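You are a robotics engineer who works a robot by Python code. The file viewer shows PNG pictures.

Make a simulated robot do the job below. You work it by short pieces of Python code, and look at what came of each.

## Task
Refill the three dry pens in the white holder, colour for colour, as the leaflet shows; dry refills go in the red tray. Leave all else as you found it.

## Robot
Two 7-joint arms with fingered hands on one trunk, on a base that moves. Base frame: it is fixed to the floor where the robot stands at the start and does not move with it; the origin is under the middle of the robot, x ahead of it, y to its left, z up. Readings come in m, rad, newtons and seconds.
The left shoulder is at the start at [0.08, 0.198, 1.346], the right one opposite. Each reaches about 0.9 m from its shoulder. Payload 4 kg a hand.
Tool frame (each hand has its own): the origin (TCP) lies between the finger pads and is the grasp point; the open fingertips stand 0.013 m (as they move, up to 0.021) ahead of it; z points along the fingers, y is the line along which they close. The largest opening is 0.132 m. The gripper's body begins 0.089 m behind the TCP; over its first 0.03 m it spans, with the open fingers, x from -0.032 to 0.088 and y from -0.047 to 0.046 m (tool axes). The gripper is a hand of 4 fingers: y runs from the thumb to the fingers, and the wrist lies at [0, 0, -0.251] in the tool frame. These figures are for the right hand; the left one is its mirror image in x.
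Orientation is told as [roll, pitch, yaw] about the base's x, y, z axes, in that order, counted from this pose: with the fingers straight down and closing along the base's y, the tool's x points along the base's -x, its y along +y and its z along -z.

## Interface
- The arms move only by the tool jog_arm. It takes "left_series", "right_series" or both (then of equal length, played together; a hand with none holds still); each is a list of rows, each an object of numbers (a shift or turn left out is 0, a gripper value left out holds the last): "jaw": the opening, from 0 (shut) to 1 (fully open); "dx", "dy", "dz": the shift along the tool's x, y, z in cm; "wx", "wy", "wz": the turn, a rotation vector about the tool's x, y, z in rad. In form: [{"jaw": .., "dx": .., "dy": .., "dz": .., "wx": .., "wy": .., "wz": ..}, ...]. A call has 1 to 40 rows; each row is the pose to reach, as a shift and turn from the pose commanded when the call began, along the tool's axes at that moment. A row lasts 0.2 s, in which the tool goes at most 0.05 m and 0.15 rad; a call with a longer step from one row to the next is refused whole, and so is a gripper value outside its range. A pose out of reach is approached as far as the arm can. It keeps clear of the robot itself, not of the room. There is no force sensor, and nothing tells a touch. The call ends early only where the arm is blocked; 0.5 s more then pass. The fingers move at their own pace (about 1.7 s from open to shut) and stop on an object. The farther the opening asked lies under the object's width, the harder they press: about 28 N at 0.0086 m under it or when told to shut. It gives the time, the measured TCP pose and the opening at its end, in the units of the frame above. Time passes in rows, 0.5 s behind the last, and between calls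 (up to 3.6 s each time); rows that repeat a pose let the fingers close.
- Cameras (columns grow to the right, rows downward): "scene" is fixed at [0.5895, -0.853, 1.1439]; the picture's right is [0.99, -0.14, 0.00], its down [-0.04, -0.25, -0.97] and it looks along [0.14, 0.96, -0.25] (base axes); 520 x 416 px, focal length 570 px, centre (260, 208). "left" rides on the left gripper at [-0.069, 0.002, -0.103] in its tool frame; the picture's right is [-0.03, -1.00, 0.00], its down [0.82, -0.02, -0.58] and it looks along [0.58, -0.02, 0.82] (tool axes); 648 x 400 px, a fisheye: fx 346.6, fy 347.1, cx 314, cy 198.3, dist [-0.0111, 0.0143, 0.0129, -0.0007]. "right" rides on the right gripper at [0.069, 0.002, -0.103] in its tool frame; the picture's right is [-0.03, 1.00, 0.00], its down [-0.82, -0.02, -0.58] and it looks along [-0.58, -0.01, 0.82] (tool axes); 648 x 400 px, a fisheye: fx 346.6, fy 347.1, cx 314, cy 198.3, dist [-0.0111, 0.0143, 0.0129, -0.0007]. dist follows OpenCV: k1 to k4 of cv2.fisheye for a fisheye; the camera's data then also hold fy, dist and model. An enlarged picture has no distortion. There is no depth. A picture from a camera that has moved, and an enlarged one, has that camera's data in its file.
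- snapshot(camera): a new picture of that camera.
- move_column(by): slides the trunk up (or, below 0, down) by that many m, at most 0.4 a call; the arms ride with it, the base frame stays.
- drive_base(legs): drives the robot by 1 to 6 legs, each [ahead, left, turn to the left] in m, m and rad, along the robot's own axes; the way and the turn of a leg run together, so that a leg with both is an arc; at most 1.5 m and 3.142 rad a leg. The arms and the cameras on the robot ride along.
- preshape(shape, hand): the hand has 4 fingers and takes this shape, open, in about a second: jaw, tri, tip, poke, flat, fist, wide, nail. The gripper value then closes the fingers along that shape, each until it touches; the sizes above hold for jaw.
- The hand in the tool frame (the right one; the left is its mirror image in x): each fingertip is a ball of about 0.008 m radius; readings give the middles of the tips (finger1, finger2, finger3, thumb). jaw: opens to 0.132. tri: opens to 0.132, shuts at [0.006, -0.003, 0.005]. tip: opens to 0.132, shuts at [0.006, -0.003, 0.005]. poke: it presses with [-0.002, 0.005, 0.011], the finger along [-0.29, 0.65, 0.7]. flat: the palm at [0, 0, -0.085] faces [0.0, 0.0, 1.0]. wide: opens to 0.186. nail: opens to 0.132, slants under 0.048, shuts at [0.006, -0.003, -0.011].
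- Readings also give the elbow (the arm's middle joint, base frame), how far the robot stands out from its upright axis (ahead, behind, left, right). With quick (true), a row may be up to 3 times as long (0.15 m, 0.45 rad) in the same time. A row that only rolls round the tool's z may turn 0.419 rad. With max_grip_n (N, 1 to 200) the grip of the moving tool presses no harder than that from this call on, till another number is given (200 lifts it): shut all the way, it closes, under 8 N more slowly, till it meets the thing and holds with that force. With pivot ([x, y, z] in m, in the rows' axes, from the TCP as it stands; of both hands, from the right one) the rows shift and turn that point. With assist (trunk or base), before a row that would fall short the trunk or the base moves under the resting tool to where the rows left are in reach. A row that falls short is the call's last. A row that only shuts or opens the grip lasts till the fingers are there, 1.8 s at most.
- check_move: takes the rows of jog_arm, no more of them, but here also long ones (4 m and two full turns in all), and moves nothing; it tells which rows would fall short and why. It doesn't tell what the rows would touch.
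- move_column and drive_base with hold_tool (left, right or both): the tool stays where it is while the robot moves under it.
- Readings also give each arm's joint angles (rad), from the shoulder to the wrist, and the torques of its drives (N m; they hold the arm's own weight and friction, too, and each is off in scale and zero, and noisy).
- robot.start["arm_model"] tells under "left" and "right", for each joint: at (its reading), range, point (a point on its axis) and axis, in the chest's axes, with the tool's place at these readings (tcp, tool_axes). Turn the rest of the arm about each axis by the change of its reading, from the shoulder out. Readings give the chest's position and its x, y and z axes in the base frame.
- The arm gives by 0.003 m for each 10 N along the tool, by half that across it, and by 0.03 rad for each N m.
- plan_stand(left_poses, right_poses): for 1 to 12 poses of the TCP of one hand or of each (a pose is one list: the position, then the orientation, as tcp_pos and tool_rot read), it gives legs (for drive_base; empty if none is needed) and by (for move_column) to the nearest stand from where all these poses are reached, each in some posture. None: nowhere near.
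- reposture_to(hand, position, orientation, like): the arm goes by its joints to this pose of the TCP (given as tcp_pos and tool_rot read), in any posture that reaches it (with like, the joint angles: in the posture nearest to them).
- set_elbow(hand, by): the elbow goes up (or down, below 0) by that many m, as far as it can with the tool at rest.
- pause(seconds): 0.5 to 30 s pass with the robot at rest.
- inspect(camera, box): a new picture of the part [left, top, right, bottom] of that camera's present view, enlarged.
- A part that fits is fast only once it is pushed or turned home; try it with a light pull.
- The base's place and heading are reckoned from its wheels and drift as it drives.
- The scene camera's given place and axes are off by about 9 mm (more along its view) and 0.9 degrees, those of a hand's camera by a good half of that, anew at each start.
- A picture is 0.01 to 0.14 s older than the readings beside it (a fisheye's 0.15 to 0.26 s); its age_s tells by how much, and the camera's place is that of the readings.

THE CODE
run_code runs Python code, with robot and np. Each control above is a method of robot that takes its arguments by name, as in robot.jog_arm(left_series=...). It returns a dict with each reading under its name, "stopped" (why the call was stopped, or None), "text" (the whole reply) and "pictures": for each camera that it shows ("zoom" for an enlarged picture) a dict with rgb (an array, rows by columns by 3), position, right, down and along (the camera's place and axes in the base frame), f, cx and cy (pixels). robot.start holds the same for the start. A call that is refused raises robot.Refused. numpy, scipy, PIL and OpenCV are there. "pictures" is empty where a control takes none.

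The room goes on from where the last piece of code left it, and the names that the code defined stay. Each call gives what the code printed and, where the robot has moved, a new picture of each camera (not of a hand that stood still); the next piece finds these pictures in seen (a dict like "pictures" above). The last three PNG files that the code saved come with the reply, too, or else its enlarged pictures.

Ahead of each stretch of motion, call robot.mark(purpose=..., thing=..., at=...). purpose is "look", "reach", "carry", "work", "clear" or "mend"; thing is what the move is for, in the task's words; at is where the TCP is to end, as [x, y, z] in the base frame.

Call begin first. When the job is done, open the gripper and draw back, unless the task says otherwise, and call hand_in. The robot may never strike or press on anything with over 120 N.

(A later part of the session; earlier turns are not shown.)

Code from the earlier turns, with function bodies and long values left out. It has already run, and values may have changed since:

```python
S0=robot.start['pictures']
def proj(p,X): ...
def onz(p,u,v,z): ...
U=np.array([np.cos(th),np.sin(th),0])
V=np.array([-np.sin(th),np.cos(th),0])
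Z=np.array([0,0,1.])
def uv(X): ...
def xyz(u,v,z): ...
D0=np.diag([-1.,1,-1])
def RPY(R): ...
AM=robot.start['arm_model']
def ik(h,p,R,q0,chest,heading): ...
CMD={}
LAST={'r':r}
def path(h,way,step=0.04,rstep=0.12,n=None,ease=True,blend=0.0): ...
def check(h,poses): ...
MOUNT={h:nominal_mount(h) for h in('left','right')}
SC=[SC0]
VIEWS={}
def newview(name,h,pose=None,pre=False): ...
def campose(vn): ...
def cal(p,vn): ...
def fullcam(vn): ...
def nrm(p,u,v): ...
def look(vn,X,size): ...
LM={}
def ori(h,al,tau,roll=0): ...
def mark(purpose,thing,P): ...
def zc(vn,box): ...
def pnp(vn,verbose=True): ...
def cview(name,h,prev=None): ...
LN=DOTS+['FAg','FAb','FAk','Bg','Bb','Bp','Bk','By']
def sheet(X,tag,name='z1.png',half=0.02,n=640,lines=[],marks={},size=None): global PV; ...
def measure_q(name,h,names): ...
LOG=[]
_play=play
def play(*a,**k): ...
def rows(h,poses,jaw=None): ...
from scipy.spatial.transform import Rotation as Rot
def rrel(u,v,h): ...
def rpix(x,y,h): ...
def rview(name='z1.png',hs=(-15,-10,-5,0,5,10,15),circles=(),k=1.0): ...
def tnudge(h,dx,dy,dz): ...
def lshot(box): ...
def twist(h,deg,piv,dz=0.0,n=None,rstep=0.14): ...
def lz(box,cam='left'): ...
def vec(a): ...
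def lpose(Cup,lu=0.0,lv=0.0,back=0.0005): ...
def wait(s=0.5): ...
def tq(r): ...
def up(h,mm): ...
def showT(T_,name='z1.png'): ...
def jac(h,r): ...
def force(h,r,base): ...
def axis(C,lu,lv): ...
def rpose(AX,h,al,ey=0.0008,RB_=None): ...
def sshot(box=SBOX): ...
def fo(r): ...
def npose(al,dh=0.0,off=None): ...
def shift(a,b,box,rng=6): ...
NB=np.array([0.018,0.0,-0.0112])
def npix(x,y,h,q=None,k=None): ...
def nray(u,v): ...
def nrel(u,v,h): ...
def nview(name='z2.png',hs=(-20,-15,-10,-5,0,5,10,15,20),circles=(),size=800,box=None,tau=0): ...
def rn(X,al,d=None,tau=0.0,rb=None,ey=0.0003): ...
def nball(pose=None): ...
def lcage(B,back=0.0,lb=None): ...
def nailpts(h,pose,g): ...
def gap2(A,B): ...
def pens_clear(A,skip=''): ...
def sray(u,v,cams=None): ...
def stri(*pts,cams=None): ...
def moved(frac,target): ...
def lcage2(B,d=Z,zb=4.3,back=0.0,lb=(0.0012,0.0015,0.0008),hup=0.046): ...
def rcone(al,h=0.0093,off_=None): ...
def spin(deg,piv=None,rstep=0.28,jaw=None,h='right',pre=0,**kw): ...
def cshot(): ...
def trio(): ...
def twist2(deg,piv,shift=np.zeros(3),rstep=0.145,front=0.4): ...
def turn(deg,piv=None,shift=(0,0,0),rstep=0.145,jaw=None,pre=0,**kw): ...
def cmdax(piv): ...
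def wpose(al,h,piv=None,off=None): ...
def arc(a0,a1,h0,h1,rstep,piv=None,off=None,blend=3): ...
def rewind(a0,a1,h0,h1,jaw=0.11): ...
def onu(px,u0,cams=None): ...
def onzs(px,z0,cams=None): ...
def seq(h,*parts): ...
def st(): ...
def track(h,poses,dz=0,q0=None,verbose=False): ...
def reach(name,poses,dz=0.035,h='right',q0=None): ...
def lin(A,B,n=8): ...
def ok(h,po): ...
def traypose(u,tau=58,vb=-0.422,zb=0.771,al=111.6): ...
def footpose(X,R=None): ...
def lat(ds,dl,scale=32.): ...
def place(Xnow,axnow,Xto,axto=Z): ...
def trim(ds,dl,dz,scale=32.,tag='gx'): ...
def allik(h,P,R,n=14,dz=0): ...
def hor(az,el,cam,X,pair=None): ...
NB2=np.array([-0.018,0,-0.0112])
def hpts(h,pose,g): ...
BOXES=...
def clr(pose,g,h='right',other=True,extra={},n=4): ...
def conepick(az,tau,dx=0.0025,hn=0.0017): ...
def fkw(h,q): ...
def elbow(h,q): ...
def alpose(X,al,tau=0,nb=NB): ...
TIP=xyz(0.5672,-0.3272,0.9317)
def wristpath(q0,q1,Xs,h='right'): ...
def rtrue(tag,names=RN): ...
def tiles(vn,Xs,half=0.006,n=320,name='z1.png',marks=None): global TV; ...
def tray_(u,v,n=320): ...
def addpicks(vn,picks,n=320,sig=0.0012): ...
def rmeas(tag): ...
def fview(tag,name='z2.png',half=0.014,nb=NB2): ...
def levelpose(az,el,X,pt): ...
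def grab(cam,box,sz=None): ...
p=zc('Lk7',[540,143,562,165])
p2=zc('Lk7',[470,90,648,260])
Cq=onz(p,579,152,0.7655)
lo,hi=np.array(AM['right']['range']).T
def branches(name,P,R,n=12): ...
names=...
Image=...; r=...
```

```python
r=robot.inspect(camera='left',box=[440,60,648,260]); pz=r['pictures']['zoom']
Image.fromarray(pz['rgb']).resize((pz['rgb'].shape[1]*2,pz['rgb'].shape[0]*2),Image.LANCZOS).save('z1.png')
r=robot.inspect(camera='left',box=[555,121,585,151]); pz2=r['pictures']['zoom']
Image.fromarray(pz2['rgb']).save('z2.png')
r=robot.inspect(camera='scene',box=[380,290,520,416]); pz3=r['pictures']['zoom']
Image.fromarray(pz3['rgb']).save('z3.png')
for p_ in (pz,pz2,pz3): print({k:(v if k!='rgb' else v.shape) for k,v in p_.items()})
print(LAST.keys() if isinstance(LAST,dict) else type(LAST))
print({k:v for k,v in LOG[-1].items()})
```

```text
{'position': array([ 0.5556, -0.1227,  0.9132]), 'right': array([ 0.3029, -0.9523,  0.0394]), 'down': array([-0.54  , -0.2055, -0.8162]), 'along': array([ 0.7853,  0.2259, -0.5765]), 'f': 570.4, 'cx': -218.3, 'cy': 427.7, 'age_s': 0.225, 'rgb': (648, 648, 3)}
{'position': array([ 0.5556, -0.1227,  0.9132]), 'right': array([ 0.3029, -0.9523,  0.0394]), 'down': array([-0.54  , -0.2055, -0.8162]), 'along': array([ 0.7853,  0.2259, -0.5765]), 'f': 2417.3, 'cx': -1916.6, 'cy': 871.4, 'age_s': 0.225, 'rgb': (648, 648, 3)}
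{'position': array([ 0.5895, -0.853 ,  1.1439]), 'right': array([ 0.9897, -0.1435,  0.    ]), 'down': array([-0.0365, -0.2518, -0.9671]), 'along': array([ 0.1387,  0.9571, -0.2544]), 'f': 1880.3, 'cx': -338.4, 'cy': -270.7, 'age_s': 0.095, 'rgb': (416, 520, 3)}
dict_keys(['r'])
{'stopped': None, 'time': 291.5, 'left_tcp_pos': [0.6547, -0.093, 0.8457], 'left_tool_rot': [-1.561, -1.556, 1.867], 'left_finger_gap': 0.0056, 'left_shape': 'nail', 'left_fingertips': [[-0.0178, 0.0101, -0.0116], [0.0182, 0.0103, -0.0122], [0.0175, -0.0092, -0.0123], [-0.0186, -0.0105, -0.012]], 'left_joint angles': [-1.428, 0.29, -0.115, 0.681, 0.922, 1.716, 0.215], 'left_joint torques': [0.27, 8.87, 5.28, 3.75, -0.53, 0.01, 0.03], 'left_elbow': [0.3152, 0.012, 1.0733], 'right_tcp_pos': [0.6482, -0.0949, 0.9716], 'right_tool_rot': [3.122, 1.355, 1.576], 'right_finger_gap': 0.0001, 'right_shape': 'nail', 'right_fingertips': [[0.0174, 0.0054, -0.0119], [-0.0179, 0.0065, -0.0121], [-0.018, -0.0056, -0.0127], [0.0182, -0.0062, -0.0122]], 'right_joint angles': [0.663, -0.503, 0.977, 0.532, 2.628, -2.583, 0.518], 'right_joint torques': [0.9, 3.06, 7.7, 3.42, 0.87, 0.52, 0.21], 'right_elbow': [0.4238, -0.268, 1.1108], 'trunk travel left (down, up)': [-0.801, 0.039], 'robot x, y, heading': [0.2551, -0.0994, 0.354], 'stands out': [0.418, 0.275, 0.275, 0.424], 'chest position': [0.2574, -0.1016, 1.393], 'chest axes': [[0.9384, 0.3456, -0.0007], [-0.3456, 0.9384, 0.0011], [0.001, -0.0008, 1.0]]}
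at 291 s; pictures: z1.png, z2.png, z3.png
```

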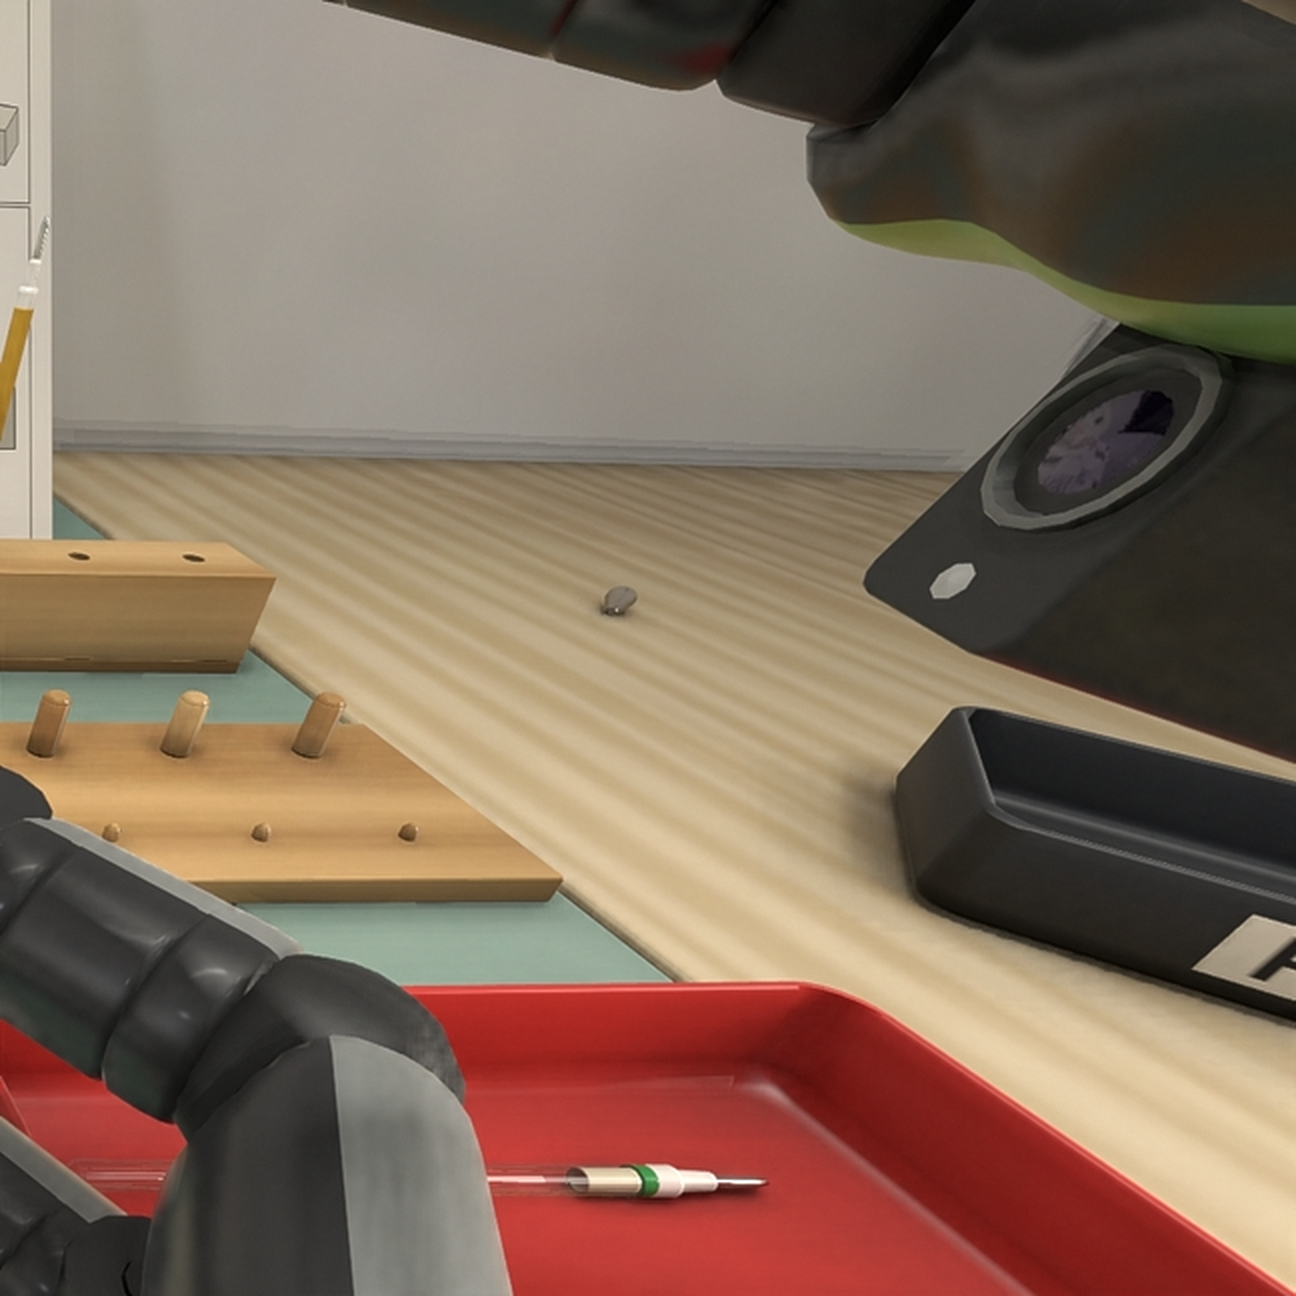

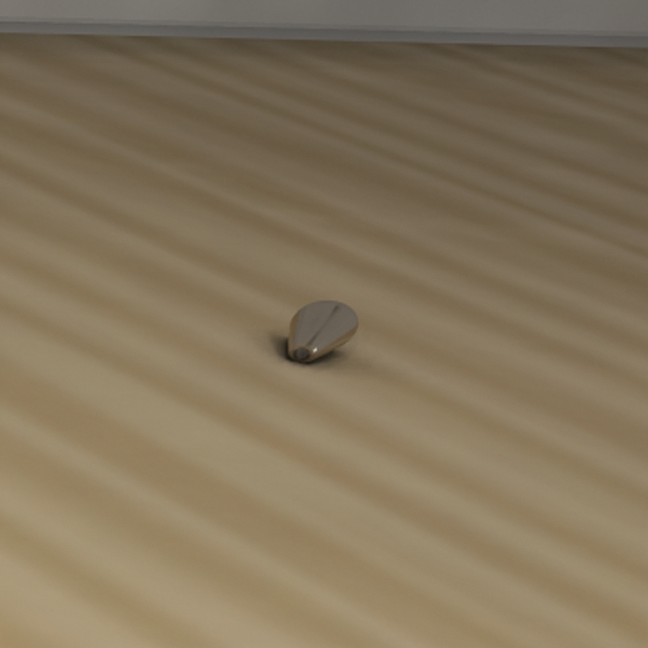

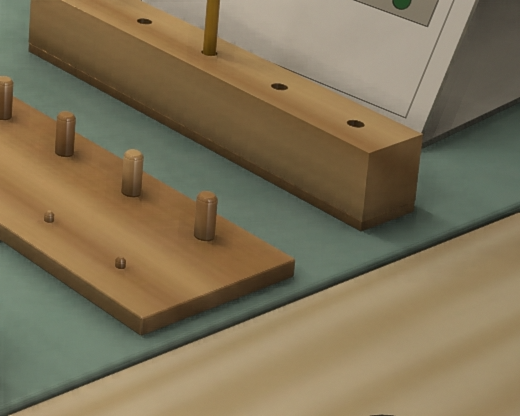

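```python
import dis
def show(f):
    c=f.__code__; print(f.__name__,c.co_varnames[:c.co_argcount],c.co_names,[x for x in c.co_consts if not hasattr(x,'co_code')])
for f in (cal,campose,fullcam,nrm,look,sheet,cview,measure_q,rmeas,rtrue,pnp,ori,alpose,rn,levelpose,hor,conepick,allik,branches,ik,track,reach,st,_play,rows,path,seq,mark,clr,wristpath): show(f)
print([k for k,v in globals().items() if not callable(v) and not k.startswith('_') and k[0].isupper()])
```

```text
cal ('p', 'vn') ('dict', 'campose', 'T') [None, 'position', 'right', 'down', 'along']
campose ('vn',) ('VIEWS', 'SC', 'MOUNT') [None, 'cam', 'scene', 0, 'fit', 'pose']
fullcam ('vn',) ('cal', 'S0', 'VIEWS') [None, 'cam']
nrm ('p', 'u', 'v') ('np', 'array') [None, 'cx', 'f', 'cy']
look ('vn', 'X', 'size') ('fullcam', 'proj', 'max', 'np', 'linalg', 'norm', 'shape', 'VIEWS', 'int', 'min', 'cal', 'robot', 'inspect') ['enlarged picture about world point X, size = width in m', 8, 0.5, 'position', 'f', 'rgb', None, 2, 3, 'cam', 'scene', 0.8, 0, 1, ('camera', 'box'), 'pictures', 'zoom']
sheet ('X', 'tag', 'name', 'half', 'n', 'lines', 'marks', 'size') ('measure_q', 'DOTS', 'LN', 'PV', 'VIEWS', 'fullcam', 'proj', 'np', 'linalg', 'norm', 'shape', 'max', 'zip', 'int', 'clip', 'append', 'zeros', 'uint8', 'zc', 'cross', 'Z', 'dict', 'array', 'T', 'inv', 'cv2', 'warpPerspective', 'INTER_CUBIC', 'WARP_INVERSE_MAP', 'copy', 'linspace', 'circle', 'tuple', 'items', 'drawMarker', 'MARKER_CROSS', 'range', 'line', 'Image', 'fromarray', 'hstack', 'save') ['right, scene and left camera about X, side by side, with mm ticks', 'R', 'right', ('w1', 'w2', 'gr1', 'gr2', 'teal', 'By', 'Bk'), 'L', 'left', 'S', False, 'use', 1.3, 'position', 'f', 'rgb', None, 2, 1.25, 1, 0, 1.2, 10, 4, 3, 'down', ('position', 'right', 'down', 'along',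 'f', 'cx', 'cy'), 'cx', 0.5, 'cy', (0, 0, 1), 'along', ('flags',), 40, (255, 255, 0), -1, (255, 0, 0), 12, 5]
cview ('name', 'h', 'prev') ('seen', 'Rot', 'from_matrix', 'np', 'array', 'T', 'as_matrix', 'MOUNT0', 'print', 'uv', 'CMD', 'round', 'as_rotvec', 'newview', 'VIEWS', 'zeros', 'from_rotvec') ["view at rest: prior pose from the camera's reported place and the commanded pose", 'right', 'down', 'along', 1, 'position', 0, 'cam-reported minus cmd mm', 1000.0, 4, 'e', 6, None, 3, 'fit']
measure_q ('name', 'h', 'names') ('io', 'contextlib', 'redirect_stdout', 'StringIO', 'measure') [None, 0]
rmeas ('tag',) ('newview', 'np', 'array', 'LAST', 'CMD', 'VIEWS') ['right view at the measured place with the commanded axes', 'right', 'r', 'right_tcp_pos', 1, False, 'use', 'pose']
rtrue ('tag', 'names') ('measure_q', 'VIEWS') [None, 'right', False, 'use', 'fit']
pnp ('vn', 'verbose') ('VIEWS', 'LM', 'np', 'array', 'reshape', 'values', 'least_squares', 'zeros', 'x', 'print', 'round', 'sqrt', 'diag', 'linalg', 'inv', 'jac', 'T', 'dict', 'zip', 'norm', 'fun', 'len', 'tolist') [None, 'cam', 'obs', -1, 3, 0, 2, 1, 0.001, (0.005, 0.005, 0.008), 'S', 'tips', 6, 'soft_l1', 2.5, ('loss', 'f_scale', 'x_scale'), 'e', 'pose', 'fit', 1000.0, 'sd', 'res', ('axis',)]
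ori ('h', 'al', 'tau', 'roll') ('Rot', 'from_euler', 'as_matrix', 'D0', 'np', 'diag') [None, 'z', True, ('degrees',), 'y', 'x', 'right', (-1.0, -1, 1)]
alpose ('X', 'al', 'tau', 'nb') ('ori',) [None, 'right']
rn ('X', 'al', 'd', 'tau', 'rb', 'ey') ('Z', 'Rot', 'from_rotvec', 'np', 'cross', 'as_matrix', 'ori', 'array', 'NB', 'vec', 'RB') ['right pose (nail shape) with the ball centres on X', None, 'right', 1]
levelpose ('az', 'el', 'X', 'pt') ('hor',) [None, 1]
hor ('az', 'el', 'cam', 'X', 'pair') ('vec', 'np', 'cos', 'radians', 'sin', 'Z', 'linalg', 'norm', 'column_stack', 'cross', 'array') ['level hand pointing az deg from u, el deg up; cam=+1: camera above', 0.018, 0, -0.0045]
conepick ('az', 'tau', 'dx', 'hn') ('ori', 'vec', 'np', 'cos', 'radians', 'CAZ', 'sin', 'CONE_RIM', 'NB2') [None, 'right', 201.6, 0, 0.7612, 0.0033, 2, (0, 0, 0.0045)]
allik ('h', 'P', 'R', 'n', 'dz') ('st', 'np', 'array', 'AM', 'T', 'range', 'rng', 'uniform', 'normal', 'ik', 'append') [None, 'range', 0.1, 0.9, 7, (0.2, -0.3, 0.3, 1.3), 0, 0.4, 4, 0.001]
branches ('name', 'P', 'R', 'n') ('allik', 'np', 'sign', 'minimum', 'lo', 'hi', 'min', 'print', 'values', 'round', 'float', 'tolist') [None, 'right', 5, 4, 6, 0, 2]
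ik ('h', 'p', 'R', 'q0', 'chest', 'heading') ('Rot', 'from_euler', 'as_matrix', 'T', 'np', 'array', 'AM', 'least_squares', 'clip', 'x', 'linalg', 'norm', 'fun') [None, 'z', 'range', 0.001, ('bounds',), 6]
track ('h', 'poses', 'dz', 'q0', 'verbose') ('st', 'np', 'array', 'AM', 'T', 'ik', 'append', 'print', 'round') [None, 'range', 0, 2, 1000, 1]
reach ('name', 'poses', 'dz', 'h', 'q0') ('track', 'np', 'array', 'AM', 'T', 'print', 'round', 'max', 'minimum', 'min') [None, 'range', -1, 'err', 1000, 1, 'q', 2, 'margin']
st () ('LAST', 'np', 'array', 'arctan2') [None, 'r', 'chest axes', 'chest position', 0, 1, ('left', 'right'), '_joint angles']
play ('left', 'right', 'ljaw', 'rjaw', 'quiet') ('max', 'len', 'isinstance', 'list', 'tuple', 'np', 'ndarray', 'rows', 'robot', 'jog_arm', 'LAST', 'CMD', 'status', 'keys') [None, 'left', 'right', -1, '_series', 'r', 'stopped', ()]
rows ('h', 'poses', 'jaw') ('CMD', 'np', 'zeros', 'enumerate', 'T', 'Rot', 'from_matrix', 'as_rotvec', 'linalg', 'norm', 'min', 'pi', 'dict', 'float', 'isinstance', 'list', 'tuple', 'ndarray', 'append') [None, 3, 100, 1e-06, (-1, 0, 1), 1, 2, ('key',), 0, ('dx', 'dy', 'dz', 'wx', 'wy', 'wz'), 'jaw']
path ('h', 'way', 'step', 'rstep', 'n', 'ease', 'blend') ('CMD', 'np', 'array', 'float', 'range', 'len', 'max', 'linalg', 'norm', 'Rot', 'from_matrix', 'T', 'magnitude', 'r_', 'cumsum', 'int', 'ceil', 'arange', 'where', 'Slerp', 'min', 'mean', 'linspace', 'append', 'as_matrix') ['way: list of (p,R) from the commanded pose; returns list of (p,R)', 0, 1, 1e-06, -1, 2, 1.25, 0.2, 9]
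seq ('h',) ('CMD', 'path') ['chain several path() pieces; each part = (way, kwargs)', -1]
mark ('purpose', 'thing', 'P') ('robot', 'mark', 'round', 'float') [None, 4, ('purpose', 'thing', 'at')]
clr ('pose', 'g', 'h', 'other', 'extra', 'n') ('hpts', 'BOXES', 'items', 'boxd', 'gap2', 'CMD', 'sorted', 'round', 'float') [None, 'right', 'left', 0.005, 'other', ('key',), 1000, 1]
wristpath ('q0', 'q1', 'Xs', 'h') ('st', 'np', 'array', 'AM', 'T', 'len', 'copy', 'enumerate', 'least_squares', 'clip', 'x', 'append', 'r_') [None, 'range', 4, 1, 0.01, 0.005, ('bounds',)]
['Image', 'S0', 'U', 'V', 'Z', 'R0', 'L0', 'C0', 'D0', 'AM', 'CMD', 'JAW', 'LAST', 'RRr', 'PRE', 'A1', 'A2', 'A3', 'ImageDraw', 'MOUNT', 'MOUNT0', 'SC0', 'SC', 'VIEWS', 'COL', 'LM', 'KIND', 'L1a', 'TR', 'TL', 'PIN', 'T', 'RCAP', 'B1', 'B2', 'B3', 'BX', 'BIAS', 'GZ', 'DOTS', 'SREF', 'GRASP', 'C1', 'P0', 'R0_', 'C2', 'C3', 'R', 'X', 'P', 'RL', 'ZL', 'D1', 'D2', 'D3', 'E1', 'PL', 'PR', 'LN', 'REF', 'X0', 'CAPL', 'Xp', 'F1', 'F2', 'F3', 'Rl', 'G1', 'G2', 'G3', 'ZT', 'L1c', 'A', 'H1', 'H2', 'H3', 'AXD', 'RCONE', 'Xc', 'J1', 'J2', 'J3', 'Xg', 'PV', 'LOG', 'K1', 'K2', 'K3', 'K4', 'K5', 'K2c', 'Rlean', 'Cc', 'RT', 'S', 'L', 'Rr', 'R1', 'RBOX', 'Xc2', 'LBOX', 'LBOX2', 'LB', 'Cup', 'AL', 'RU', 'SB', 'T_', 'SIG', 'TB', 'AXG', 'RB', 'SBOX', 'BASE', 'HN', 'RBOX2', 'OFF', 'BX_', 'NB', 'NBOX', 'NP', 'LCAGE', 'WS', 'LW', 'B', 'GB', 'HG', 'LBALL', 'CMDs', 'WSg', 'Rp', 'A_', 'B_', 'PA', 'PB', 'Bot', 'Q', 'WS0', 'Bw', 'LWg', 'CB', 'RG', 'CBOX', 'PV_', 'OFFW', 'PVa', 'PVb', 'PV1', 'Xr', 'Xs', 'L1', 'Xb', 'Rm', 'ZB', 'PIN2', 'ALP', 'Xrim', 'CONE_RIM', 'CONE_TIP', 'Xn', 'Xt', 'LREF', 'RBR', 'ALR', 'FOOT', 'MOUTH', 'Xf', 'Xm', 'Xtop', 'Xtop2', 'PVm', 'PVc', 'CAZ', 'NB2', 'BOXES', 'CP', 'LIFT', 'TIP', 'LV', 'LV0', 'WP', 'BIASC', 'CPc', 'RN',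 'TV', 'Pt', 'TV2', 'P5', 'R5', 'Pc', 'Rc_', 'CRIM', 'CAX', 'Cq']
at 291 s; pictures: none, as the robot has not moved
```

```python
print([ (k,VIEWS[k]['cam']) for k in VIEWS][-12:], [k for k in VIEWS if VIEWS[k]['cam']=='scene'][:5])
sv=[k for k in VIEWS if VIEWS[k]['cam']=='scene'][0]
cl=cal(pz,'Lk7'); cl2=cal(pz2,'Lk7'); cs=cal(pz3,sv)
def rayd(c,x,y):
    d=c['along']+c['right']*(x-c['cx'])/c['f']+c['down']*(y-c['cy'])/c['f']; return c['position'],d/np.linalg.norm(d)
def plane(c,a,b):
    o,d1=rayd(c,*a);_,d2=rayd(c,*b);n=np.cross(d1,d2);return o,n/np.linalg.norm(n)
oL,nL=plane(cl,(55/2,497/2),(685/2,980/2))
oS,nS=plane(cs,(0,415),(520,213))
d=np.cross(nL,nS);d/=np.linalg.norm(d);print('dir',d@U,d@V,d@Z)
for u_ in (0.65,0.75,0.85):
    X_=np.linalg.solve(np.array([nL,nS,U]),[nL@oL,nS@oS,u_]);print(uv(X_))
print('Lcam',uv(cl['position']),'scene',uv(cs['position']))
for z_ in (0.7612,0.77,0.78):
    for px in ((325,322),(301,354),(289,322),(358,322)):
        o,dd=rayd(cl2,*px); t=(z_+0.004-o[2])/dd[2]; print(z_,px,uv(o+t*dd),round(t,3))
```

```text
[('Lj9', 'left'), ('Rk0', 'right'), ('Rk1', 'right'), ('Lk1', 'left'), ('Rk2', 'right'), ('Rk3', 'right'), ('Rk4', 'right'), ('Lk4', 'left'), ('Rk5', 'right'), ('Rk6', 'right'), ('Lk6', 'left'), ('Lk7', 'left')] ['S']
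dir -0.9999764120639969 0.002166359442460684 0.006517837247250642
[ 0.65   -0.5921  0.7607]
[ 0.75   -0.5923  0.76  ]
[ 0.85   -0.5925  0.7594]
Lcam [ 0.4706 -0.3141  0.9267] scene [ 0.2288 -1.011   1.1434]
0.7612 (325, 322) [ 0.873  -0.7668  0.7652] 0.627
0.7612 (301, 354) [ 0.8576 -0.7487  0.7652] 0.604
0.7612 (289, 322) [ 0.8728 -0.7594  0.7652] 0.621
0.7612 (358, 322) [ 0.8732 -0.7737  0.7652] 0.632
0.77 (325, 322) [ 0.851  -0.7422  0.774 ] 0.593
0.77 (301, 354) [ 0.8365 -0.725   0.774 ] 0.571
0.77 (289, 322) [ 0.8508 -0.7351  0.774 ] 0.588
0.77 (358, 322) [ 0.8512 -0.7486  0.774 ] 0.598
0.78 (325, 322) [ 0.8261 -0.7141  0.784 ] 0.554
0.78 (301, 354) [ 0.8126 -0.6981  0.784 ] 0.534
0.78 (289, 322) [ 0.8259 -0.7075  0.784 ] 0.549
0.78 (358, 322) [ 0.8263 -0.7202  0.784 ] 0.558
at 291 s; pictures: none, as the robot has not moved
```

```python
def hitz(c,px,z):
    o,dd=rayd(c,*px); return o+dd*(z-o[2])/dd[2]
CR=hitz(cl2,(325,324),0.7607+0.0045);CT=hitz(cl2,(301,354),0.7607+0.0018)
print(uv(CR),uv(CT),np.linalg.norm(CR-CT),np.degrees(np.arctan2((CR-CT)@V,(CR-CT)@U)))
print(st())
for k,v in AM['right'].items(): print(k,np.round(np.array(v),3).tolist())
prev=None
for e in LOG:
    if 'chest position' in e:
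        z=e['chest position'][2]
        if prev is not None and abs(z-prev['chest position'][2])>0.004: print(prev['time'],e['time'],prev['chest position'],e['chest position'],prev['left_tcp_pos'],e['left_tcp_pos'])
        prev=e
print(D0, NB, NB2, BOXES)
```

```text
[ 0.872  -0.766   0.7652] [ 0.8641 -0.7559  0.7625] 0.01304905420939551 -51.813840767065486
(array([ 0.2574, -0.1016,  1.393 ]), np.float64(0.35287186228521117), {'left': array([-1.428,  0.29 , -0.115,  0.681,  0.922,  1.716,  0.215]), 'right': array([ 0.663, -0.503,  0.977,  0.532,  2.628, -2.583,  0.518])})
at [-0.053, -1.055, 1.627, 1.488, 1.847, 2.86, 0.329]
range [[-1.868, 1.868], [-1.152, 2.164], [-0.454, 1.658], [0.035, 2.566], [-2.862, 2.862], [-2.862, 2.862], [-3.002, 3.002]]
point [[0.078, -0.197, 0.1], [0.078, -0.197, 0.0], [-0.067, -0.205, -0.083], [0.054, -0.199, -0.204], [0.157, -0.193, -0.19], [0.34, -0.184, -0.092], [0.34, -0.184, -0.162]]
axis [[0.001, -0.0, -1.0], [0.053, -0.999, 0.0], [0.053, -0.999, 0.0], [0.053, -0.999, 0.0], [0.881, 0.046, 0.472], [0.82, 0.28, -0.499], [0.002, -0.0, -1.0]]
Traceback (most recent call last):
  File "code217", line 6, in <module>
    for k,v in AM['right'].items(): print(k,np.round(np.array(v),3).tolist())
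                                            ~~~~~~~~^^^^^^^^^^^^^^^
numpy._core._exceptions._UFuncOutputCastingError: Cannot cast ufunc 'multiply' output from dtype('float64') to dtype('bool') with casting rule 'same_kind'
at 291 s; pictures: none, as the robot has not moved
```

```python
prev=None
for e in LOG:
    if 'chest position' in e:
        z=e['chest position'][2]
        if prev is not None and abs(z-prev['chest position'][2])>0.004: print(prev['time'],e['time'],prev['chest position'],e['chest position'],prev['left_tcp_pos'],e['left_tcp_pos'])
        prev=e
print(D0, NB, NB2, BOXES)
print({k:v for k,v in AM['right'].items() if k not in('at','range','point','axis')})
def Rhand(zdir,xhint):
    z=np.array(zdir,float);z/=np.linalg.norm(z);x=np.array(xhint,float);x-=z*(x@z);x/=np.linalg.norm(x)
    return np.column_stack([x,np.cross(z,x),z])
def hdir(az): return vec([np.cos(np.radians(az)),np.sin(np.radians(az)),0])
def tilted(az,t,cam):
    "fingers down, tilted by t toward azimuth az (from u); cam=+1: camera on the az side"
    d=hdir(az);t=np.radians(t)
    return Rhand(-Z*np.cos(t)+d*np.sin(t),cam*(d*np.cos(t)+Z*np.sin(t)))
ch,hd,qs=st()
def bestik(h,P,R,ch,hd,n=8,q0s=[]):
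    rg=np.array(AM[h]['range']);best=None
    rr=np.random.default_rng(0)
    for i in range(n):
        q0=np.array([0.9,0.0,0.2,0.3,rr.uniform(-2.5,2.5),rr.uniform(-2.5,2.5),rr.uniform(-2.5,2.5)]) if i>=len(q0s) else q0s[i]
        out=ik(h,P,R,q0,ch,hd)
        if best is None or out[1]<best[1]: best=out
    return best
print(bestik('right',*CMD['right'],ch,hd,1,[qs['right']]))
for dz in (0,-0.1,-0.2,-0.3):
    s=''
    for t in (0,12,20,28,36,45):
        R_=tilted(-52,t,-1);P_=CR+Z*0.004-R_@NB
        o=bestik('right',P_,R_,ch+Z*dz,hd,5)
        s+=f' t{t}:{o[1]*1000:.0f}'
    print(dz,s)
```

```text
217.8 222.6 [0.2578, -0.1008, 1.3494] [0.2564, -0.1014, 1.3543] [0.6551, -0.0932, 0.8458] [0.6548, -0.0931, 0.8458]
225.9 227.8 [0.2564, -0.1013, 1.3543] [0.2573, -0.1027, 1.3898] [0.655, -0.093, 0.8458] [0.6547, -0.0928, 0.8457]
[[-1.  0.  0.]
 [ 0.  1.  0.]
 [ 0.  0. -1.]] [ 0.018   0.     -0.0112] [-0.018   0.     -0.0112] {'table': ([0.48, -0.6, 0.7], [1.1, 0.5, 0.7612]), 'holder': ([0.548, -0.3535, 0.76], [0.6078, -0.095, 0.8006]), 'blue': ([0.579, -0.284, 0.8], [0.593, -0.266, 0.903]), 'pens': ([0.579, -0.234, 0.8], [0.593, -0.116, 0.903]), 'tray': ([0.53, -0.578, 0.76], [0.621, -0.4, 0.789]), 'board': ([0.683, -0.581, 0.76], [0.76, -0.363, 0.7676]), 'plate': ([0.638, -0.333, 0.806], [0.694, -0.185, 0.811]), 'cream': ([0.6505, -0.32, 0.76], [0.681, -0.199, 0.806]), 'pegs': ([0.739, -0.556, 0.76], [0.747, -0.389, 0.7862]), 'refills': ([0.822, -0.476, 0.76], [0.829, -0.39, 0.8935]), 'rack': ([0.81, -0.575, 0.76], [0.84, -0.375, 0.7957])}
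{'slides': [False, False, False, False, False, False, False], 'tcp': [0.3399, -0.1835, -0.3435], 'tool_axes': [[-1.0, 0.0, -0.0016], [0.0, 1.0, -0.0002], [0.0016, -0.0002, -1.0]]}
(array([ 0.6526, -0.4977,  0.9717,  0.5311,  2.6109, -2.5616,  0.5048]), np.float64(3.235895982497879e-07))
0  t0:143 t12:114 t20:97 t28:83 t36:72 t45:65
-0.1  t0:105 t12:73 t20:53 t28:35 t36:21 t45:9
-0.2  t0:78 t12:44 t20:22 t28:1 t36:0 t45:0
-0.3  t0:63 t12:27 t20:4 t28:0 t36:0 t45:0
at 291 s; pictures: none, as the robot has not moved
```

```python
def pl(P,R): return [float(x) for x in P]+[float(x) for x in RPY(R)]
print(pl(*CMD['left']), LOG[-1]['left_tool_rot'])
for t,cam,nb in ((0,1,NB),(0,-1,NB2),(12,1,NB2),(24,-1,NB)):
    R_=tilted(-52,t,cam);P_=CR+Z*0.003-R_@nb
    try:
        r=robot.plan_stand(left_poses=[pl(*CMD['left'])],right_poses=[pl(P_,R_),pl(P_+Z*0.04,R_)])
        print(t,cam,r['text'][:300])
    except Exception as e: print(e)
R_=tilted(-52,0,-1);P_=CR+Z*0.003-R_@NB2
for dz in (0,-0.1,-0.2):
  for dh in (0,20):
    s=''
    for du,dv in ((0,-0.1),(0,-0.2),(0,-0.3),(0.05,-0.1),(0.05,-0.2),(0.1,-0.1)):
        c2=ch+vec([du,dv,dz]);h2=hd+np.radians(dh)
        o=bestik('right',P_,R_,c2,h2,4);ol=ik('left',*CMD['left'],qs['left'],c2,h2)
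        s+=f' ({du},{dv}):{o[1]*1000:.0f}/{ol[1]*1000:.0f}'
    print(dz,dh,s)
print(robot.start['text'][:2500] if 'text' in robot.start else robot.start.keys())
```

```text
[0.6556218344201183, -0.09450631829758696, 0.8448938067083078, -1.2303503430927272, -1.5541284198627832, 1.5376803341065188] [-1.561, -1.556, 1.867]
0 1 legs: [[0.075, -0.15, 0.0], [0.0, 0.0, 0.524]]
by: -0.3
0 -1 legs: [[0.075, -0.15, 0.0], [0.0, 0.0, 0.524]]
by: -0.3
12 1 legs: [[0.075, -0.15, 0.0], [0.0, 0.0, 0.262]]
by: -0.3
24 -1 legs: [[0.075, -0.15, 0.0]]
by: -0.3
0 0  (0,-0.1):84/0 (0,-0.2):60/0 (0,-0.3):47/0 (0.05,-0.1):52/0 (0.05,-0.2):27/0 (0.1,-0.1):22/0
0 20  (0,-0.1):56/0 (0,-0.2):27/0 (0,-0.3):8/0 (0.05,-0.1):27/0 (0.05,-0.2):0/0 (0.1,-0.1):0/0
-0.1 0  (0,-0.1):45/0 (0,-0.2):20/0 (0,-0.3):6/0 (0.05,-0.1):12/0 (0.05,-0.2):0/0 (0.1,-0.1):0/0
-0.1 20  (0,-0.1):16/0 (0,-0.2):0/0 (0,-0.3):0/0 (0.05,-0.1):0/0 (0.05,-0.2):0/0 (0.1,-0.1):0/0
-0.2 0  (0,-0.1):17/0 (0,-0.2):0/0 (0,-0.3):0/0 (0.05,-0.1):0/0 (0.05,-0.2):0/0 (0.1,-0.1):0/0
-0.2 20  (0,-0.1):0/0 (0,-0.2):0/0 (0,-0.3):0/0 (0.05,-0.1):0/0 (0.05,-0.2):0/0 (0.1,-0.1):0/0
time: 0.0
left_tcp_pos: [0.4503, 0.0855, 0.9224]
left_tool_rot: [-0.001, -0.001, -0.001]
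left_finger_gap: 0.132
left_shape: jaw
left_fingertips: [[-0.0175, 0.0748, 0.0055], [0.0181, 0.0739, 0.0045], [0.0185, -0.0743, 0.0053], [-0.018, -0.0732, 0.0053]]
left_joint angles: [-0.293, -0.283, 1.018, 1.251, 2.056, 2.627, -2.363]
left_joint torques: [0.34, 8.37, 9.0, 5.54, 0.03, -0.13, 0.03]
left_elbow: [0.1685, 0.1726, 1.0838]
right_tcp_pos: [0.3429, -0.1837, 1.0006]
right_tool_rot: [0.001, 0.002, 0.0]
right_finger_gap: 0.132
right_shape: jaw
right_fingertips: [[0.0187, 0.0741, 0.0055], [-0.0187, 0.074, 0.005], [-0.0181, -0.0739, 0.0051], [0.0179, -0.0737, 0.0054]]
right_joint angles: [-0.052, -1.054, 1.627, 1.487, 1.847, 2.861, 0.328]
right_joint torques: [0.99, 1.87, 9.9, 4.95, 0.05, 0.05, 0.18]
right_elbow: [0.0537, -0.2001, 1.1405]
trunk travel left (down, up): [-0.755, 0.085]
robot x, y, heading: [-0.0003, 0.0013, -0.004]
stands out: [0.546, 0.275, 0.282, 0.275]
chest position: [0.0016, -0.0018, 1.3454]
chest axes: [[1.0, 0.0, -0.0012], [0.0, 1.0, 0.0002], [0.0012, -0.0002, 1.0]]
at 291 s; pictures: scene
```

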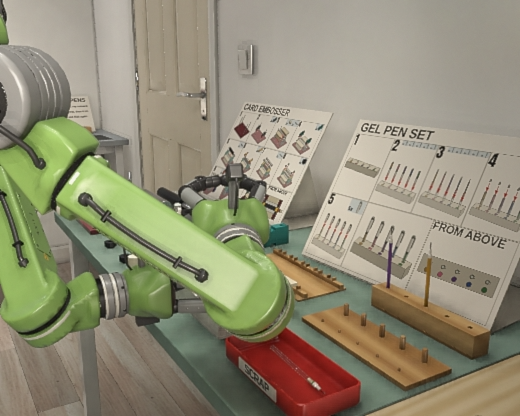

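```python
def slack(Pf,R,c2,h2,q0=None):
    # how far the pose may go outward (away from the shoulder) and still be reached
    sh=c2+Rot.from_euler('z',h2).as_matrix()@np.array([0.078,-0.197,0]);d=Pf-R[:,2]*0.25-sh;d/=np.linalg.norm(d)
    o=bestik('right',Pf+d*0.12,R,c2,h2,5)
    return 0.12-o[1],o[0]
for cam,nb in ((1,NB),(-1,NB2)):
  R_=tilted(-52,0,cam);P_=CR+Z*0.003-R_@nb
  for dz in (-0.1,-0.15,-0.2):
    s=''
    for dv,dh in ((-0.15,0),(-0.15,20),(-0.2,0),(-0.2,20),(-0.25,20),(-0.2,35)):
        sl,q=slack(P_,R_,ch+vec([0,dv,dz]),hd+np.radians(dh))
        s+=f' ({dv},{dh}):{sl*1000:.0f}'
    print(cam,dz,s)
R_=tilted(-52,0,1);P_=CR+Z*0.003-R_@NB
print(check('right',[(P_,R_)]))
```

```text
1 -0.1  (-0.15,0):-9 (-0.15,20):23 (-0.2,0):2 (-0.2,20):38 (-0.25,20):49 (-0.2,35):51
1 -0.15  (-0.15,0):8 (-0.15,20):42 (-0.2,0):20 (-0.2,20):56 (-0.25,20):68 (-0.2,35):69
1 -0.2  (-0.15,0):22 (-0.15,20):56 (-0.2,0):34 (-0.2,20):71 (-0.25,20):83 (-0.2,35):84
-1 -0.1  (-0.15,0):-10 (-0.15,20):23 (-0.2,0):2 (-0.2,20):38 (-0.25,20):49 (-0.2,35):51
-1 -0.15  (-0.15,0):8 (-0.15,20):41 (-0.2,0):20 (-0.2,20):56 (-0.25,20):68 (-0.2,35):69
-1 -0.2  (-0.15,0):22 (-0.15,20):56 (-0.2,0):34 (-0.2,20):71 (-0.25,20):83 (-0.2,35):84
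right hand would fall short: row 1 (row 1: the arm is stretched; short by 0.104 m and 0.454 rad; no clear posture reaches the last pose from here; it does with the base 0.071 m ahead and -0.071 to the left and the trunk moved by -0.3; with assist the robot looks for a place from which the rows are in reach)
right fingertips at the last pose, as now bent (base frame): [[1.09, -0.398, 0.772], [1.058, -0.381, 0.771], [1.064, -0.371, 0.772], [1.095, -0.389, 0.772]]
None
at 291 s; pictures: scene
```

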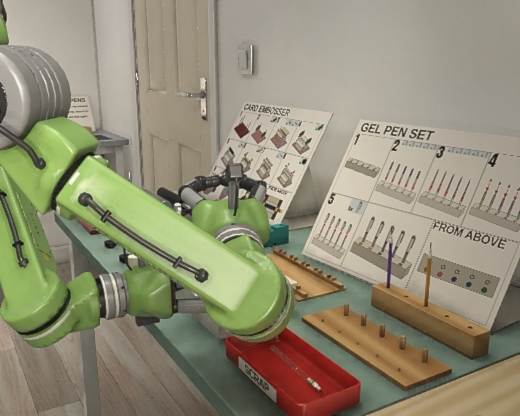

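```python
from scipy.spatial.transform import Slerp
def interp(way,n):
    out=[]
    for (a,Ra),(b,Rb) in zip(way[:-1],way[1:]):
        s=Slerp([0,1],Rot.from_matrix([Ra,Rb]))
        for t in np.linspace(0,1,n+1)[1:]: out.append((a+(b-a)*t,s(t).as_matrix()))
    return out
def trk(h,poses,q0,c2,h2):
    q=q0.copy();Q=[];E=[]
    for P_,R_ in poses:
        q,e=ik(h,P_,R_,q,c2,h2);Q.append(q);E.append(e)
    return np.array(Q),np.array(E)
def level(az,el,cam):
    z=hdir(az)*np.cos(np.radians(el))+Z*np.sin(np.radians(el))
    return Rhand(z,-Z*cam)   # cam=+1: camera below
def restand(P,R,c1,h1,c2,h2):
    Rz=Rot.from_euler('z',h2-h1).as_matrix();return c2+Rz@(P-c1),Rz@R
DV,DH,DZ=-0.22,np.radians(12),-0.15
c2=ch+vec([0,DV,DZ]);h2=hd+DH
for cam,nb in ((1,NB),(-1,NB2)):
    Rp_=tilted(-52,0,cam);Pp_=CR+Z*0.003-Rp_@nb
    print('cam',cam,'slack',slack(Pp_,Rp_,c2,h2)[0])
    hov=(Pp_+Z*0.06,Rp_)
    h_old=restand(*hov,c2,h2,ch,hd);print('hover now',uv(h_old[0]))
    P0_,R0c=CMD['right']
    mid=(xyz(0.66,-0.42,1.03),Slerp([0,1],Rot.from_matrix([R0c,h_old[1]]))(0.4).as_matrix())
    po=interp([CMD['right'],mid,h_old],6)
    Q,E=trk('right',po,qs['right'],ch,hd);print(np.round(Q[::2],2),np.round(E*1000,1))
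    for az in (85,100):
        Rl_=level(az,12,cam);Pl_=TIP+Z*0.006-Rl_@(nb+np.array([0,0,0.0035]))
        po=interp([hov,(Pp_,Rp_)],2)+interp([(Pp_,Rp_),(Pp_+Z*0.05,Rp_),(Pl_+Z*0.01,Rl_)],8)[7:]
        Q2,E2=trk('right',po,Q[-1],c2,h2);print(az,np.round(Q2,2),np.round(E2*1000,1),clr((Pl_-Z*0.012,Rl_),0.07))
```

```text
cam 1 slack 0.04847584136664072
hover now [ 0.7753 -0.6613  0.967 ]
[[ 0.71 -0.62  1.06  0.63  2.47 -2.37  0.54]
 [ 0.76 -0.85  1.24  0.84  2.19 -2.01  0.68]
 [ 0.73 -1.04  1.42  1.02  1.87 -1.68  0.92]
 [ 0.66 -1.06  1.59  1.04  1.41 -1.46  1.37]
 [ 0.55 -0.69  1.66  0.74  0.94 -1.54  2.04]
 [ 0.49  0.07  1.32  0.27  0.69 -1.8   2.58]] [0. 0. 0. 0. 0. 0. 0. 0. 0. 0. 0. 0.]
85 [[ 0.48  0.62  0.72  0.13  0.55 -1.77  2.74]
 [ 0.48  0.66  0.59  0.15  0.51 -1.69  2.7 ]
 [ 0.48  0.6   0.8   0.11  0.58 -1.83  2.76]
 [ 0.49  0.46  1.04  0.04  0.87 -2.04  2.93]
 [ 0.52  0.26  1.24  0.03  1.16 -2.15  3.  ]
 [ 0.55 -0.07  1.52  0.03  1.37 -2.14  3.  ]
 [ 0.55 -0.31  1.66  0.03  1.58 -2.11  3.  ]
 [ 0.49 -0.44  1.66  0.03  1.81 -2.07  3.  ]
 [ 0.38 -0.57  1.66  0.03  2.06 -2.01  3.  ]
 [ 0.18 -0.95  1.66  0.4   2.29 -1.8   3.  ]
 [-0.06 -1.15  1.66  0.61  2.49 -1.62  3.  ]] [  0.    0.    0.    0.   27.3  61.8  84.3  99.4 102.7  91.3  49.3] {'other': 4.4, 'tray': 44.1, 'blue': 49.4, 'holder': 63.0}
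100 [[ 0.48  0.62  0.72  0.13  0.55 -1.77  2.74]
 [ 0.48  0.66  0.59  0.15  0.51 -1.69  2.7 ]
 [ 0.48  0.6   0.8   0.11  0.58 -1.83  2.76]
 [ 0.48  0.5   1.    0.03  0.87 -2.06  2.93]
 [ 0.5   0.35  1.14  0.03  1.15 -2.21  3.  ]
 [ 0.52  0.08  1.36  0.03  1.37 -2.23  3.  ]
 [ 0.51 -0.29  1.66  0.03  1.55 -2.18  3.  ]
 [ 0.46 -0.41  1.66  0.03  1.77 -2.14  3.  ]
 [ 0.34 -0.54  1.66  0.03  2.   -2.08  3.  ]
 [ 0.15 -0.65  1.66  0.03  2.27 -2.    3.  ]
 [-0.08 -0.73  1.66  0.03  2.55 -1.94  3.  ]] [  0.    0.    0.    0.   30.2  71.5 101.4 120.6 127.8 118.8  92.8] {'other': 17.8, 'blue': 40.0, 'tray': 44.1, 'holder': 62.2}
cam -1 slack 0.0483736108475699
hover now [ 0.7753 -0.6613  0.967 ]
[[ 0.66 -0.48  1.03  0.58  2.53 -2.56  0.55]
 [ 0.65 -0.4   1.12  0.63  2.38 -2.59  0.64]
 [ 0.62 -0.28  1.18  0.63  2.26 -2.66  0.72]
 [ 0.59 -0.03  1.1   0.6   2.08 -2.76  0.72]
 [ 0.55  0.31  0.75  0.73  1.71 -2.75  0.52]
 [ 0.5   0.59  0.36  0.87  1.11 -2.45  0.08]] [0. 0. 0. 0. 0. 0. 0. 0. 0. 0. 0. 0.]
85 [[ 0.48  0.72  0.15  0.82  0.71 -2.09 -0.24]
 [ 0.48  0.75  0.08  0.77  0.64 -1.96 -0.32]
 [ 0.48  0.7   0.21  0.83  0.76 -2.17 -0.19]
 [ 0.49  0.5   0.53  0.76  1.15 -2.45  0.1 ]
 [ 0.5   0.28  0.89  0.59  1.48 -2.6   0.34]
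 [ 0.51  0.07  1.17  0.46  1.75 -2.65  0.51]
 [ 0.51 -0.16  1.38  0.42  1.96 -2.63  0.61]
 [ 0.49 -0.42  1.51  0.49  2.11 -2.53  0.66]
 [ 0.44 -0.69  1.57  0.63  2.2  -2.35  0.61]
 [ 0.32 -0.94  1.58  0.78  2.26 -2.09  0.48]
 [ 0.1  -1.14  1.55  0.88  2.37 -1.76  0.24]] [0. 0. 0. 0. 0. 0. 0. 0. 0. 0. 0.] {'other': 4.4, 'blue': 49.4, 'tray': 63.9, 'table': 91.7}
100 [[ 0.48  0.72  0.15  0.82  0.71 -2.09 -0.24]
 [ 0.48  0.75  0.08  0.77  0.64 -1.96 -0.32]
 [ 0.48  0.7   0.21  0.83  0.76 -2.17 -0.19]
 [ 0.48  0.53  0.52  0.72  1.14 -2.46  0.09]
 [ 0.48  0.35  0.88  0.49  1.46 -2.62  0.32]
 [ 0.48  0.2   1.18  0.26  1.71 -2.68  0.46]
 [ 0.47  0.03  1.41  0.1   1.94 -2.7   0.56]
 [ 0.44 -0.17  1.59  0.03  2.12 -2.67  0.63]
 [ 0.38 -0.43  1.66  0.18  2.31 -2.6   0.69]
 [ 0.28 -0.68  1.66  0.37  2.41 -2.41  0.64]
 [ 0.11 -0.88  1.66  0.48  2.48 -2.14  0.45]] [0. 0. 0. 0. 0. 0. 0. 0. 0. 0. 0.] {'other': 17.8, 'blue': 40.0, 'tray': 63.9, 'pens': 85.4}
at 291 s; pictures: none, as the robot has not moved
```

```python
Rp_=tilted(-52,0,-1);Pp_=CR+Z*0.003-Rp_@NB2
hov=(Pp_+Z*0.06,Rp_);h_old=restand(*hov,c2,h2,ch,hd)
P0_,R0c=CMD['right'];sl_=Slerp([0,1],Rot.from_matrix([R0c,h_old[1]]))
way=[(P0_+vec([0.005,-0.03,0.03]),sl_(0.12).as_matrix()),(xyz(0.68,-0.50,1.01),sl_(0.55).as_matrix()),h_old]
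po=path('right',way,step=0.04,rstep=0.13,blend=1.0)
print(len(po));print([min(clr(p_,0.1).values()) for p_ in po])
print(ok('right',po))
Q,E=trk('right',po,qs['right'],ch,hd);print(np.round(Q[::2],2))
```

```text
19
[2.5, 11.7, 27.4, 48.1, 72.0, 99.9, 114.2, 134.8, 140.3, 137.6, 136.2, 136.3, 139.5, 136.9, 137.7, 141.7, 146.3, 149.9, 151.2]
every row is in reach
[[ 0.66 -0.51  0.99  0.54  2.6  -2.57  0.52]
 [ 0.7  -0.55  1.1   0.6   2.56 -2.64  0.62]
 [ 0.71 -0.46  1.19  0.61  2.47 -2.73  0.73]
 [ 0.69 -0.26  1.17  0.59  2.34 -2.8   0.76]
 [ 0.65 -0.05  1.08  0.59  2.19 -2.85  0.75]
 [ 0.61  0.17  0.9   0.66  1.99 -2.86  0.68]
 [ 0.57  0.39  0.6   0.82  1.7  -2.8   0.51]
 [ 0.52  0.59  0.31  0.94  1.27 -2.57  0.2 ]
 [ 0.49  0.7   0.16  0.94  0.92 -2.33 -0.07]
 [ 0.48  0.74  0.12  0.93  0.8  -2.24 -0.15]]
at 291 s; pictures: scene
```

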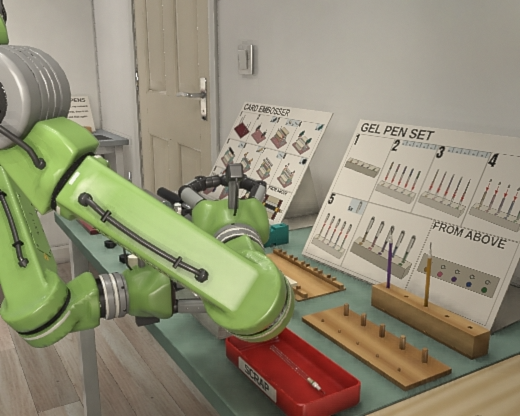

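```python
mark('mend','green pen cone on the side table',Pp_)
Lup=(CMD['left'][0]+Z*0.004,CMD['left'][1])
pol=[(CMD['left'][0]+Z*0.004*np.clip((i-4)/8,0,1),CMD['left'][1]) for i in range(len(po))]
r=play(left=pol,right=po,rjaw=[0.0]*5+[0.15]*(len(po)-5))
```

```text
left t 296.6 uvz [ 0.5763 -0.3281  0.8504] err mm(uvz) [1.5 1.2 1.5] rot err [ 0.002 -0.005 -0.001] gap 0.0056
  tips [[-0.0178, 0.0101, -0.0116], [0.0182, 0.0103, -0.0122], [0.0175, -0.0092, -0.0123], [-0.0186, -0.0105, -0.012]] 
  q [-1.426, 0.272, -0.112, 0.719, 0.923, 1.712, 0.195] chest [0.2601, -0.1018, 1.3927]
right t 296.6 uvz [ 0.7726 -0.6623  0.9693] err mm(uvz) [-2.7 -0.9  2.3] rot err [ 0.001 -0.005 -0.003] gap 0.0184
  tips [[0.0177, 0.0182, -0.0109], [-0.0178, 0.0175, -0.0111], [-0.0183, -0.0178, -0.0108], [0.0181, -0.0184, -0.0111]] 
  q [0.48, 0.613, 0.393, 0.763, 0.773, -2.194, -0.182] chest [0.2601, -0.1018, 1.3927]
at 297 s; pictures: scene, right, left
```

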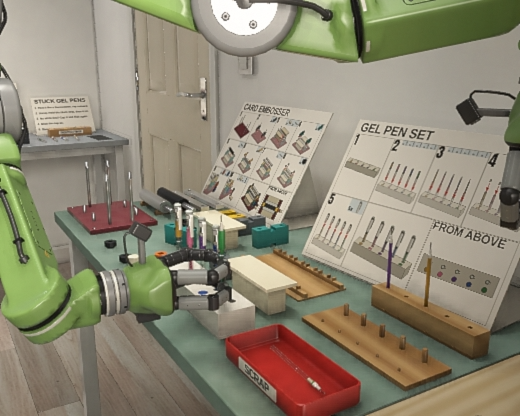

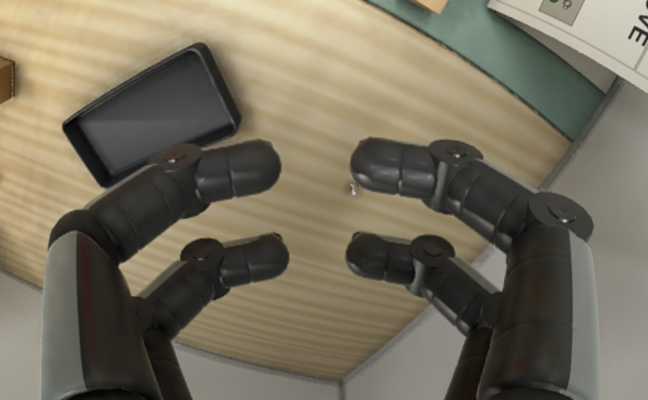

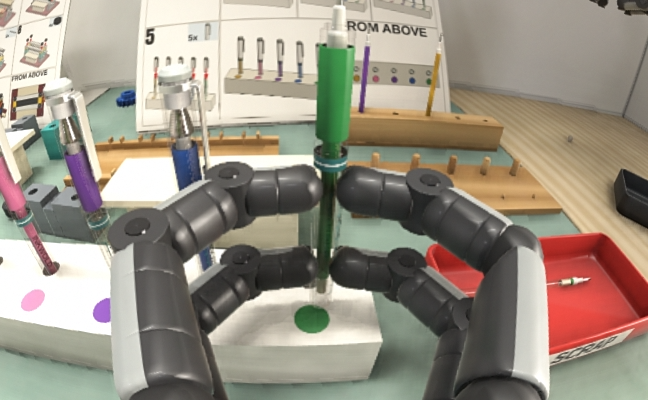

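```python
def rcam(pose,h='right'):
    # calibrated camera for a hand pose
    newview('_t',h,pose); VIEWS['_t']['use']=False
    return campose('_t')
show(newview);print(MOUNT['right'] if isinstance(MOUNT,dict) else None)
rmeas('Rm0')
r=robot.inspect(camera='right',box=[337,172,369,204]);p1=cal(r['pictures']['zoom'],'Rm0');Image.fromarray(p1['rgb']).save('z1.png')
fc=fullcam('Rm0');print({k:v for k,v in fc.items() if k!='rgb'})
for px in ((342,382),(130,340),(570,142),(0,270),(200,42),(241,125),(105,187),(62,125)):
    print(px,uv(onz(fc,*px,0.7607)))
print(proj(p1,CR),proj(p1,CT))
```

```text
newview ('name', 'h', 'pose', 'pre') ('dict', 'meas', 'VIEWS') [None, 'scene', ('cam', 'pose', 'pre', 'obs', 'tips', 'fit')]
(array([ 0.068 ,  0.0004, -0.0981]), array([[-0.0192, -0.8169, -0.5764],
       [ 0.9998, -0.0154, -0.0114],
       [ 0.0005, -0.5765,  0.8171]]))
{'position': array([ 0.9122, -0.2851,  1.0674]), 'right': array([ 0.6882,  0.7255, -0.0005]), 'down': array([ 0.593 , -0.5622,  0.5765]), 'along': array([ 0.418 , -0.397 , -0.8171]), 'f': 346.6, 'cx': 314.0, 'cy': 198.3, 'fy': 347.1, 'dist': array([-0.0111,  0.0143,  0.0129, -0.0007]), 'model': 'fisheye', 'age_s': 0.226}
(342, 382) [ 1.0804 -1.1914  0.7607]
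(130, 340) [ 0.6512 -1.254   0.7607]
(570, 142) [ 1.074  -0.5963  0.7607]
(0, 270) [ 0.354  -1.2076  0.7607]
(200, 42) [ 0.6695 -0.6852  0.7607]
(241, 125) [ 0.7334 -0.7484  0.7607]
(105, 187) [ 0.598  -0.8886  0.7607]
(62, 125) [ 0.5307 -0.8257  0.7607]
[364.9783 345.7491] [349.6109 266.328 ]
at 297 s; pictures: z1.png
```

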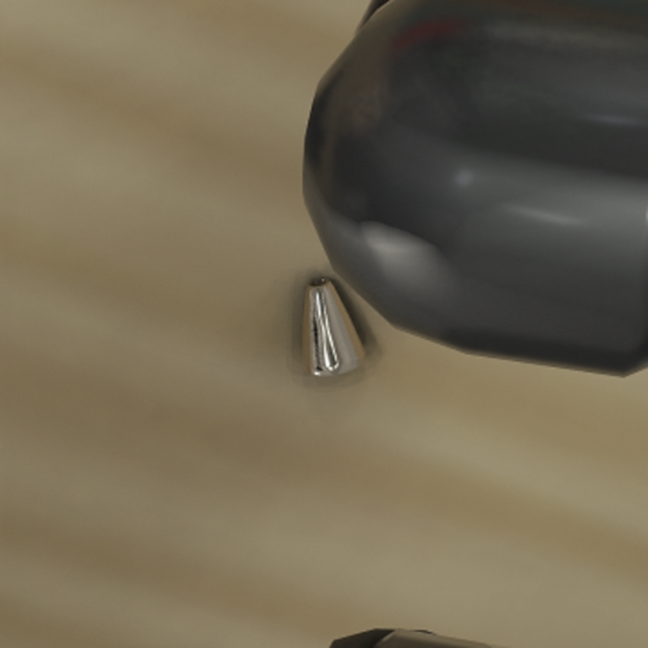

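```python
for px in ((0,0),(0,60),(15,60),(15,98),(0,100),(0,200),(100,0),(365,0)):
    print(px,uv(onz(fc,*px,0.7607)))
r=robot.inspect(camera='right',box=[0,0,200,200]);Image.fromarray(r['pictures']['zoom']['rgb']).save('z1.png')
ims=[S0[c]['rgb'] for c in ('scene','left','right')]
H_=max(i.shape[0] for i in ims)
Image.fromarray(np.hstack([np.pad(i,((0,H_-i.shape[0]),(0,0),(0,0))) for i in ims])).save('z2.png')
sc=fullcam('S')
for px in ((88,416),(84,335),(97,416),(215,416),(520,345),(400,416)):
    print(px,uv(onz(sc,*px,0.7607)),uv(onu(px,0.51,[sc])) if False else '')
```

```text
(0, 0) [ 0.4229 -0.7043  0.7607]
(0, 60) [ 0.4278 -0.7734  0.7607]
(15, 60) [ 0.4532 -0.7669  0.7607]
(15, 98) [ 0.4543 -0.8148  0.7607]
(0, 100) [ 0.4272 -0.8257  0.7607]
(0, 200) [ 0.4043 -1.0005  0.7607]
(100, 0) [ 0.5575 -0.6762  0.7607]
(365, 0) [ 0.787  -0.5936  0.7607]
(88, 416) [ 0.3445 -0.4374  0.7607] 
(84, 335) [ 0.3885 -0.2406  0.7607] 
(97, 416) [ 0.3531 -0.4425  0.7607] 
(215, 416) [ 0.4658 -0.5091  0.7607] 
(520, 345) [ 0.9007 -0.5776  0.7607] 
(400, 416) [ 0.6424 -0.6133  0.7607]
at 297 s; pictures: z1.png, z2.png
```

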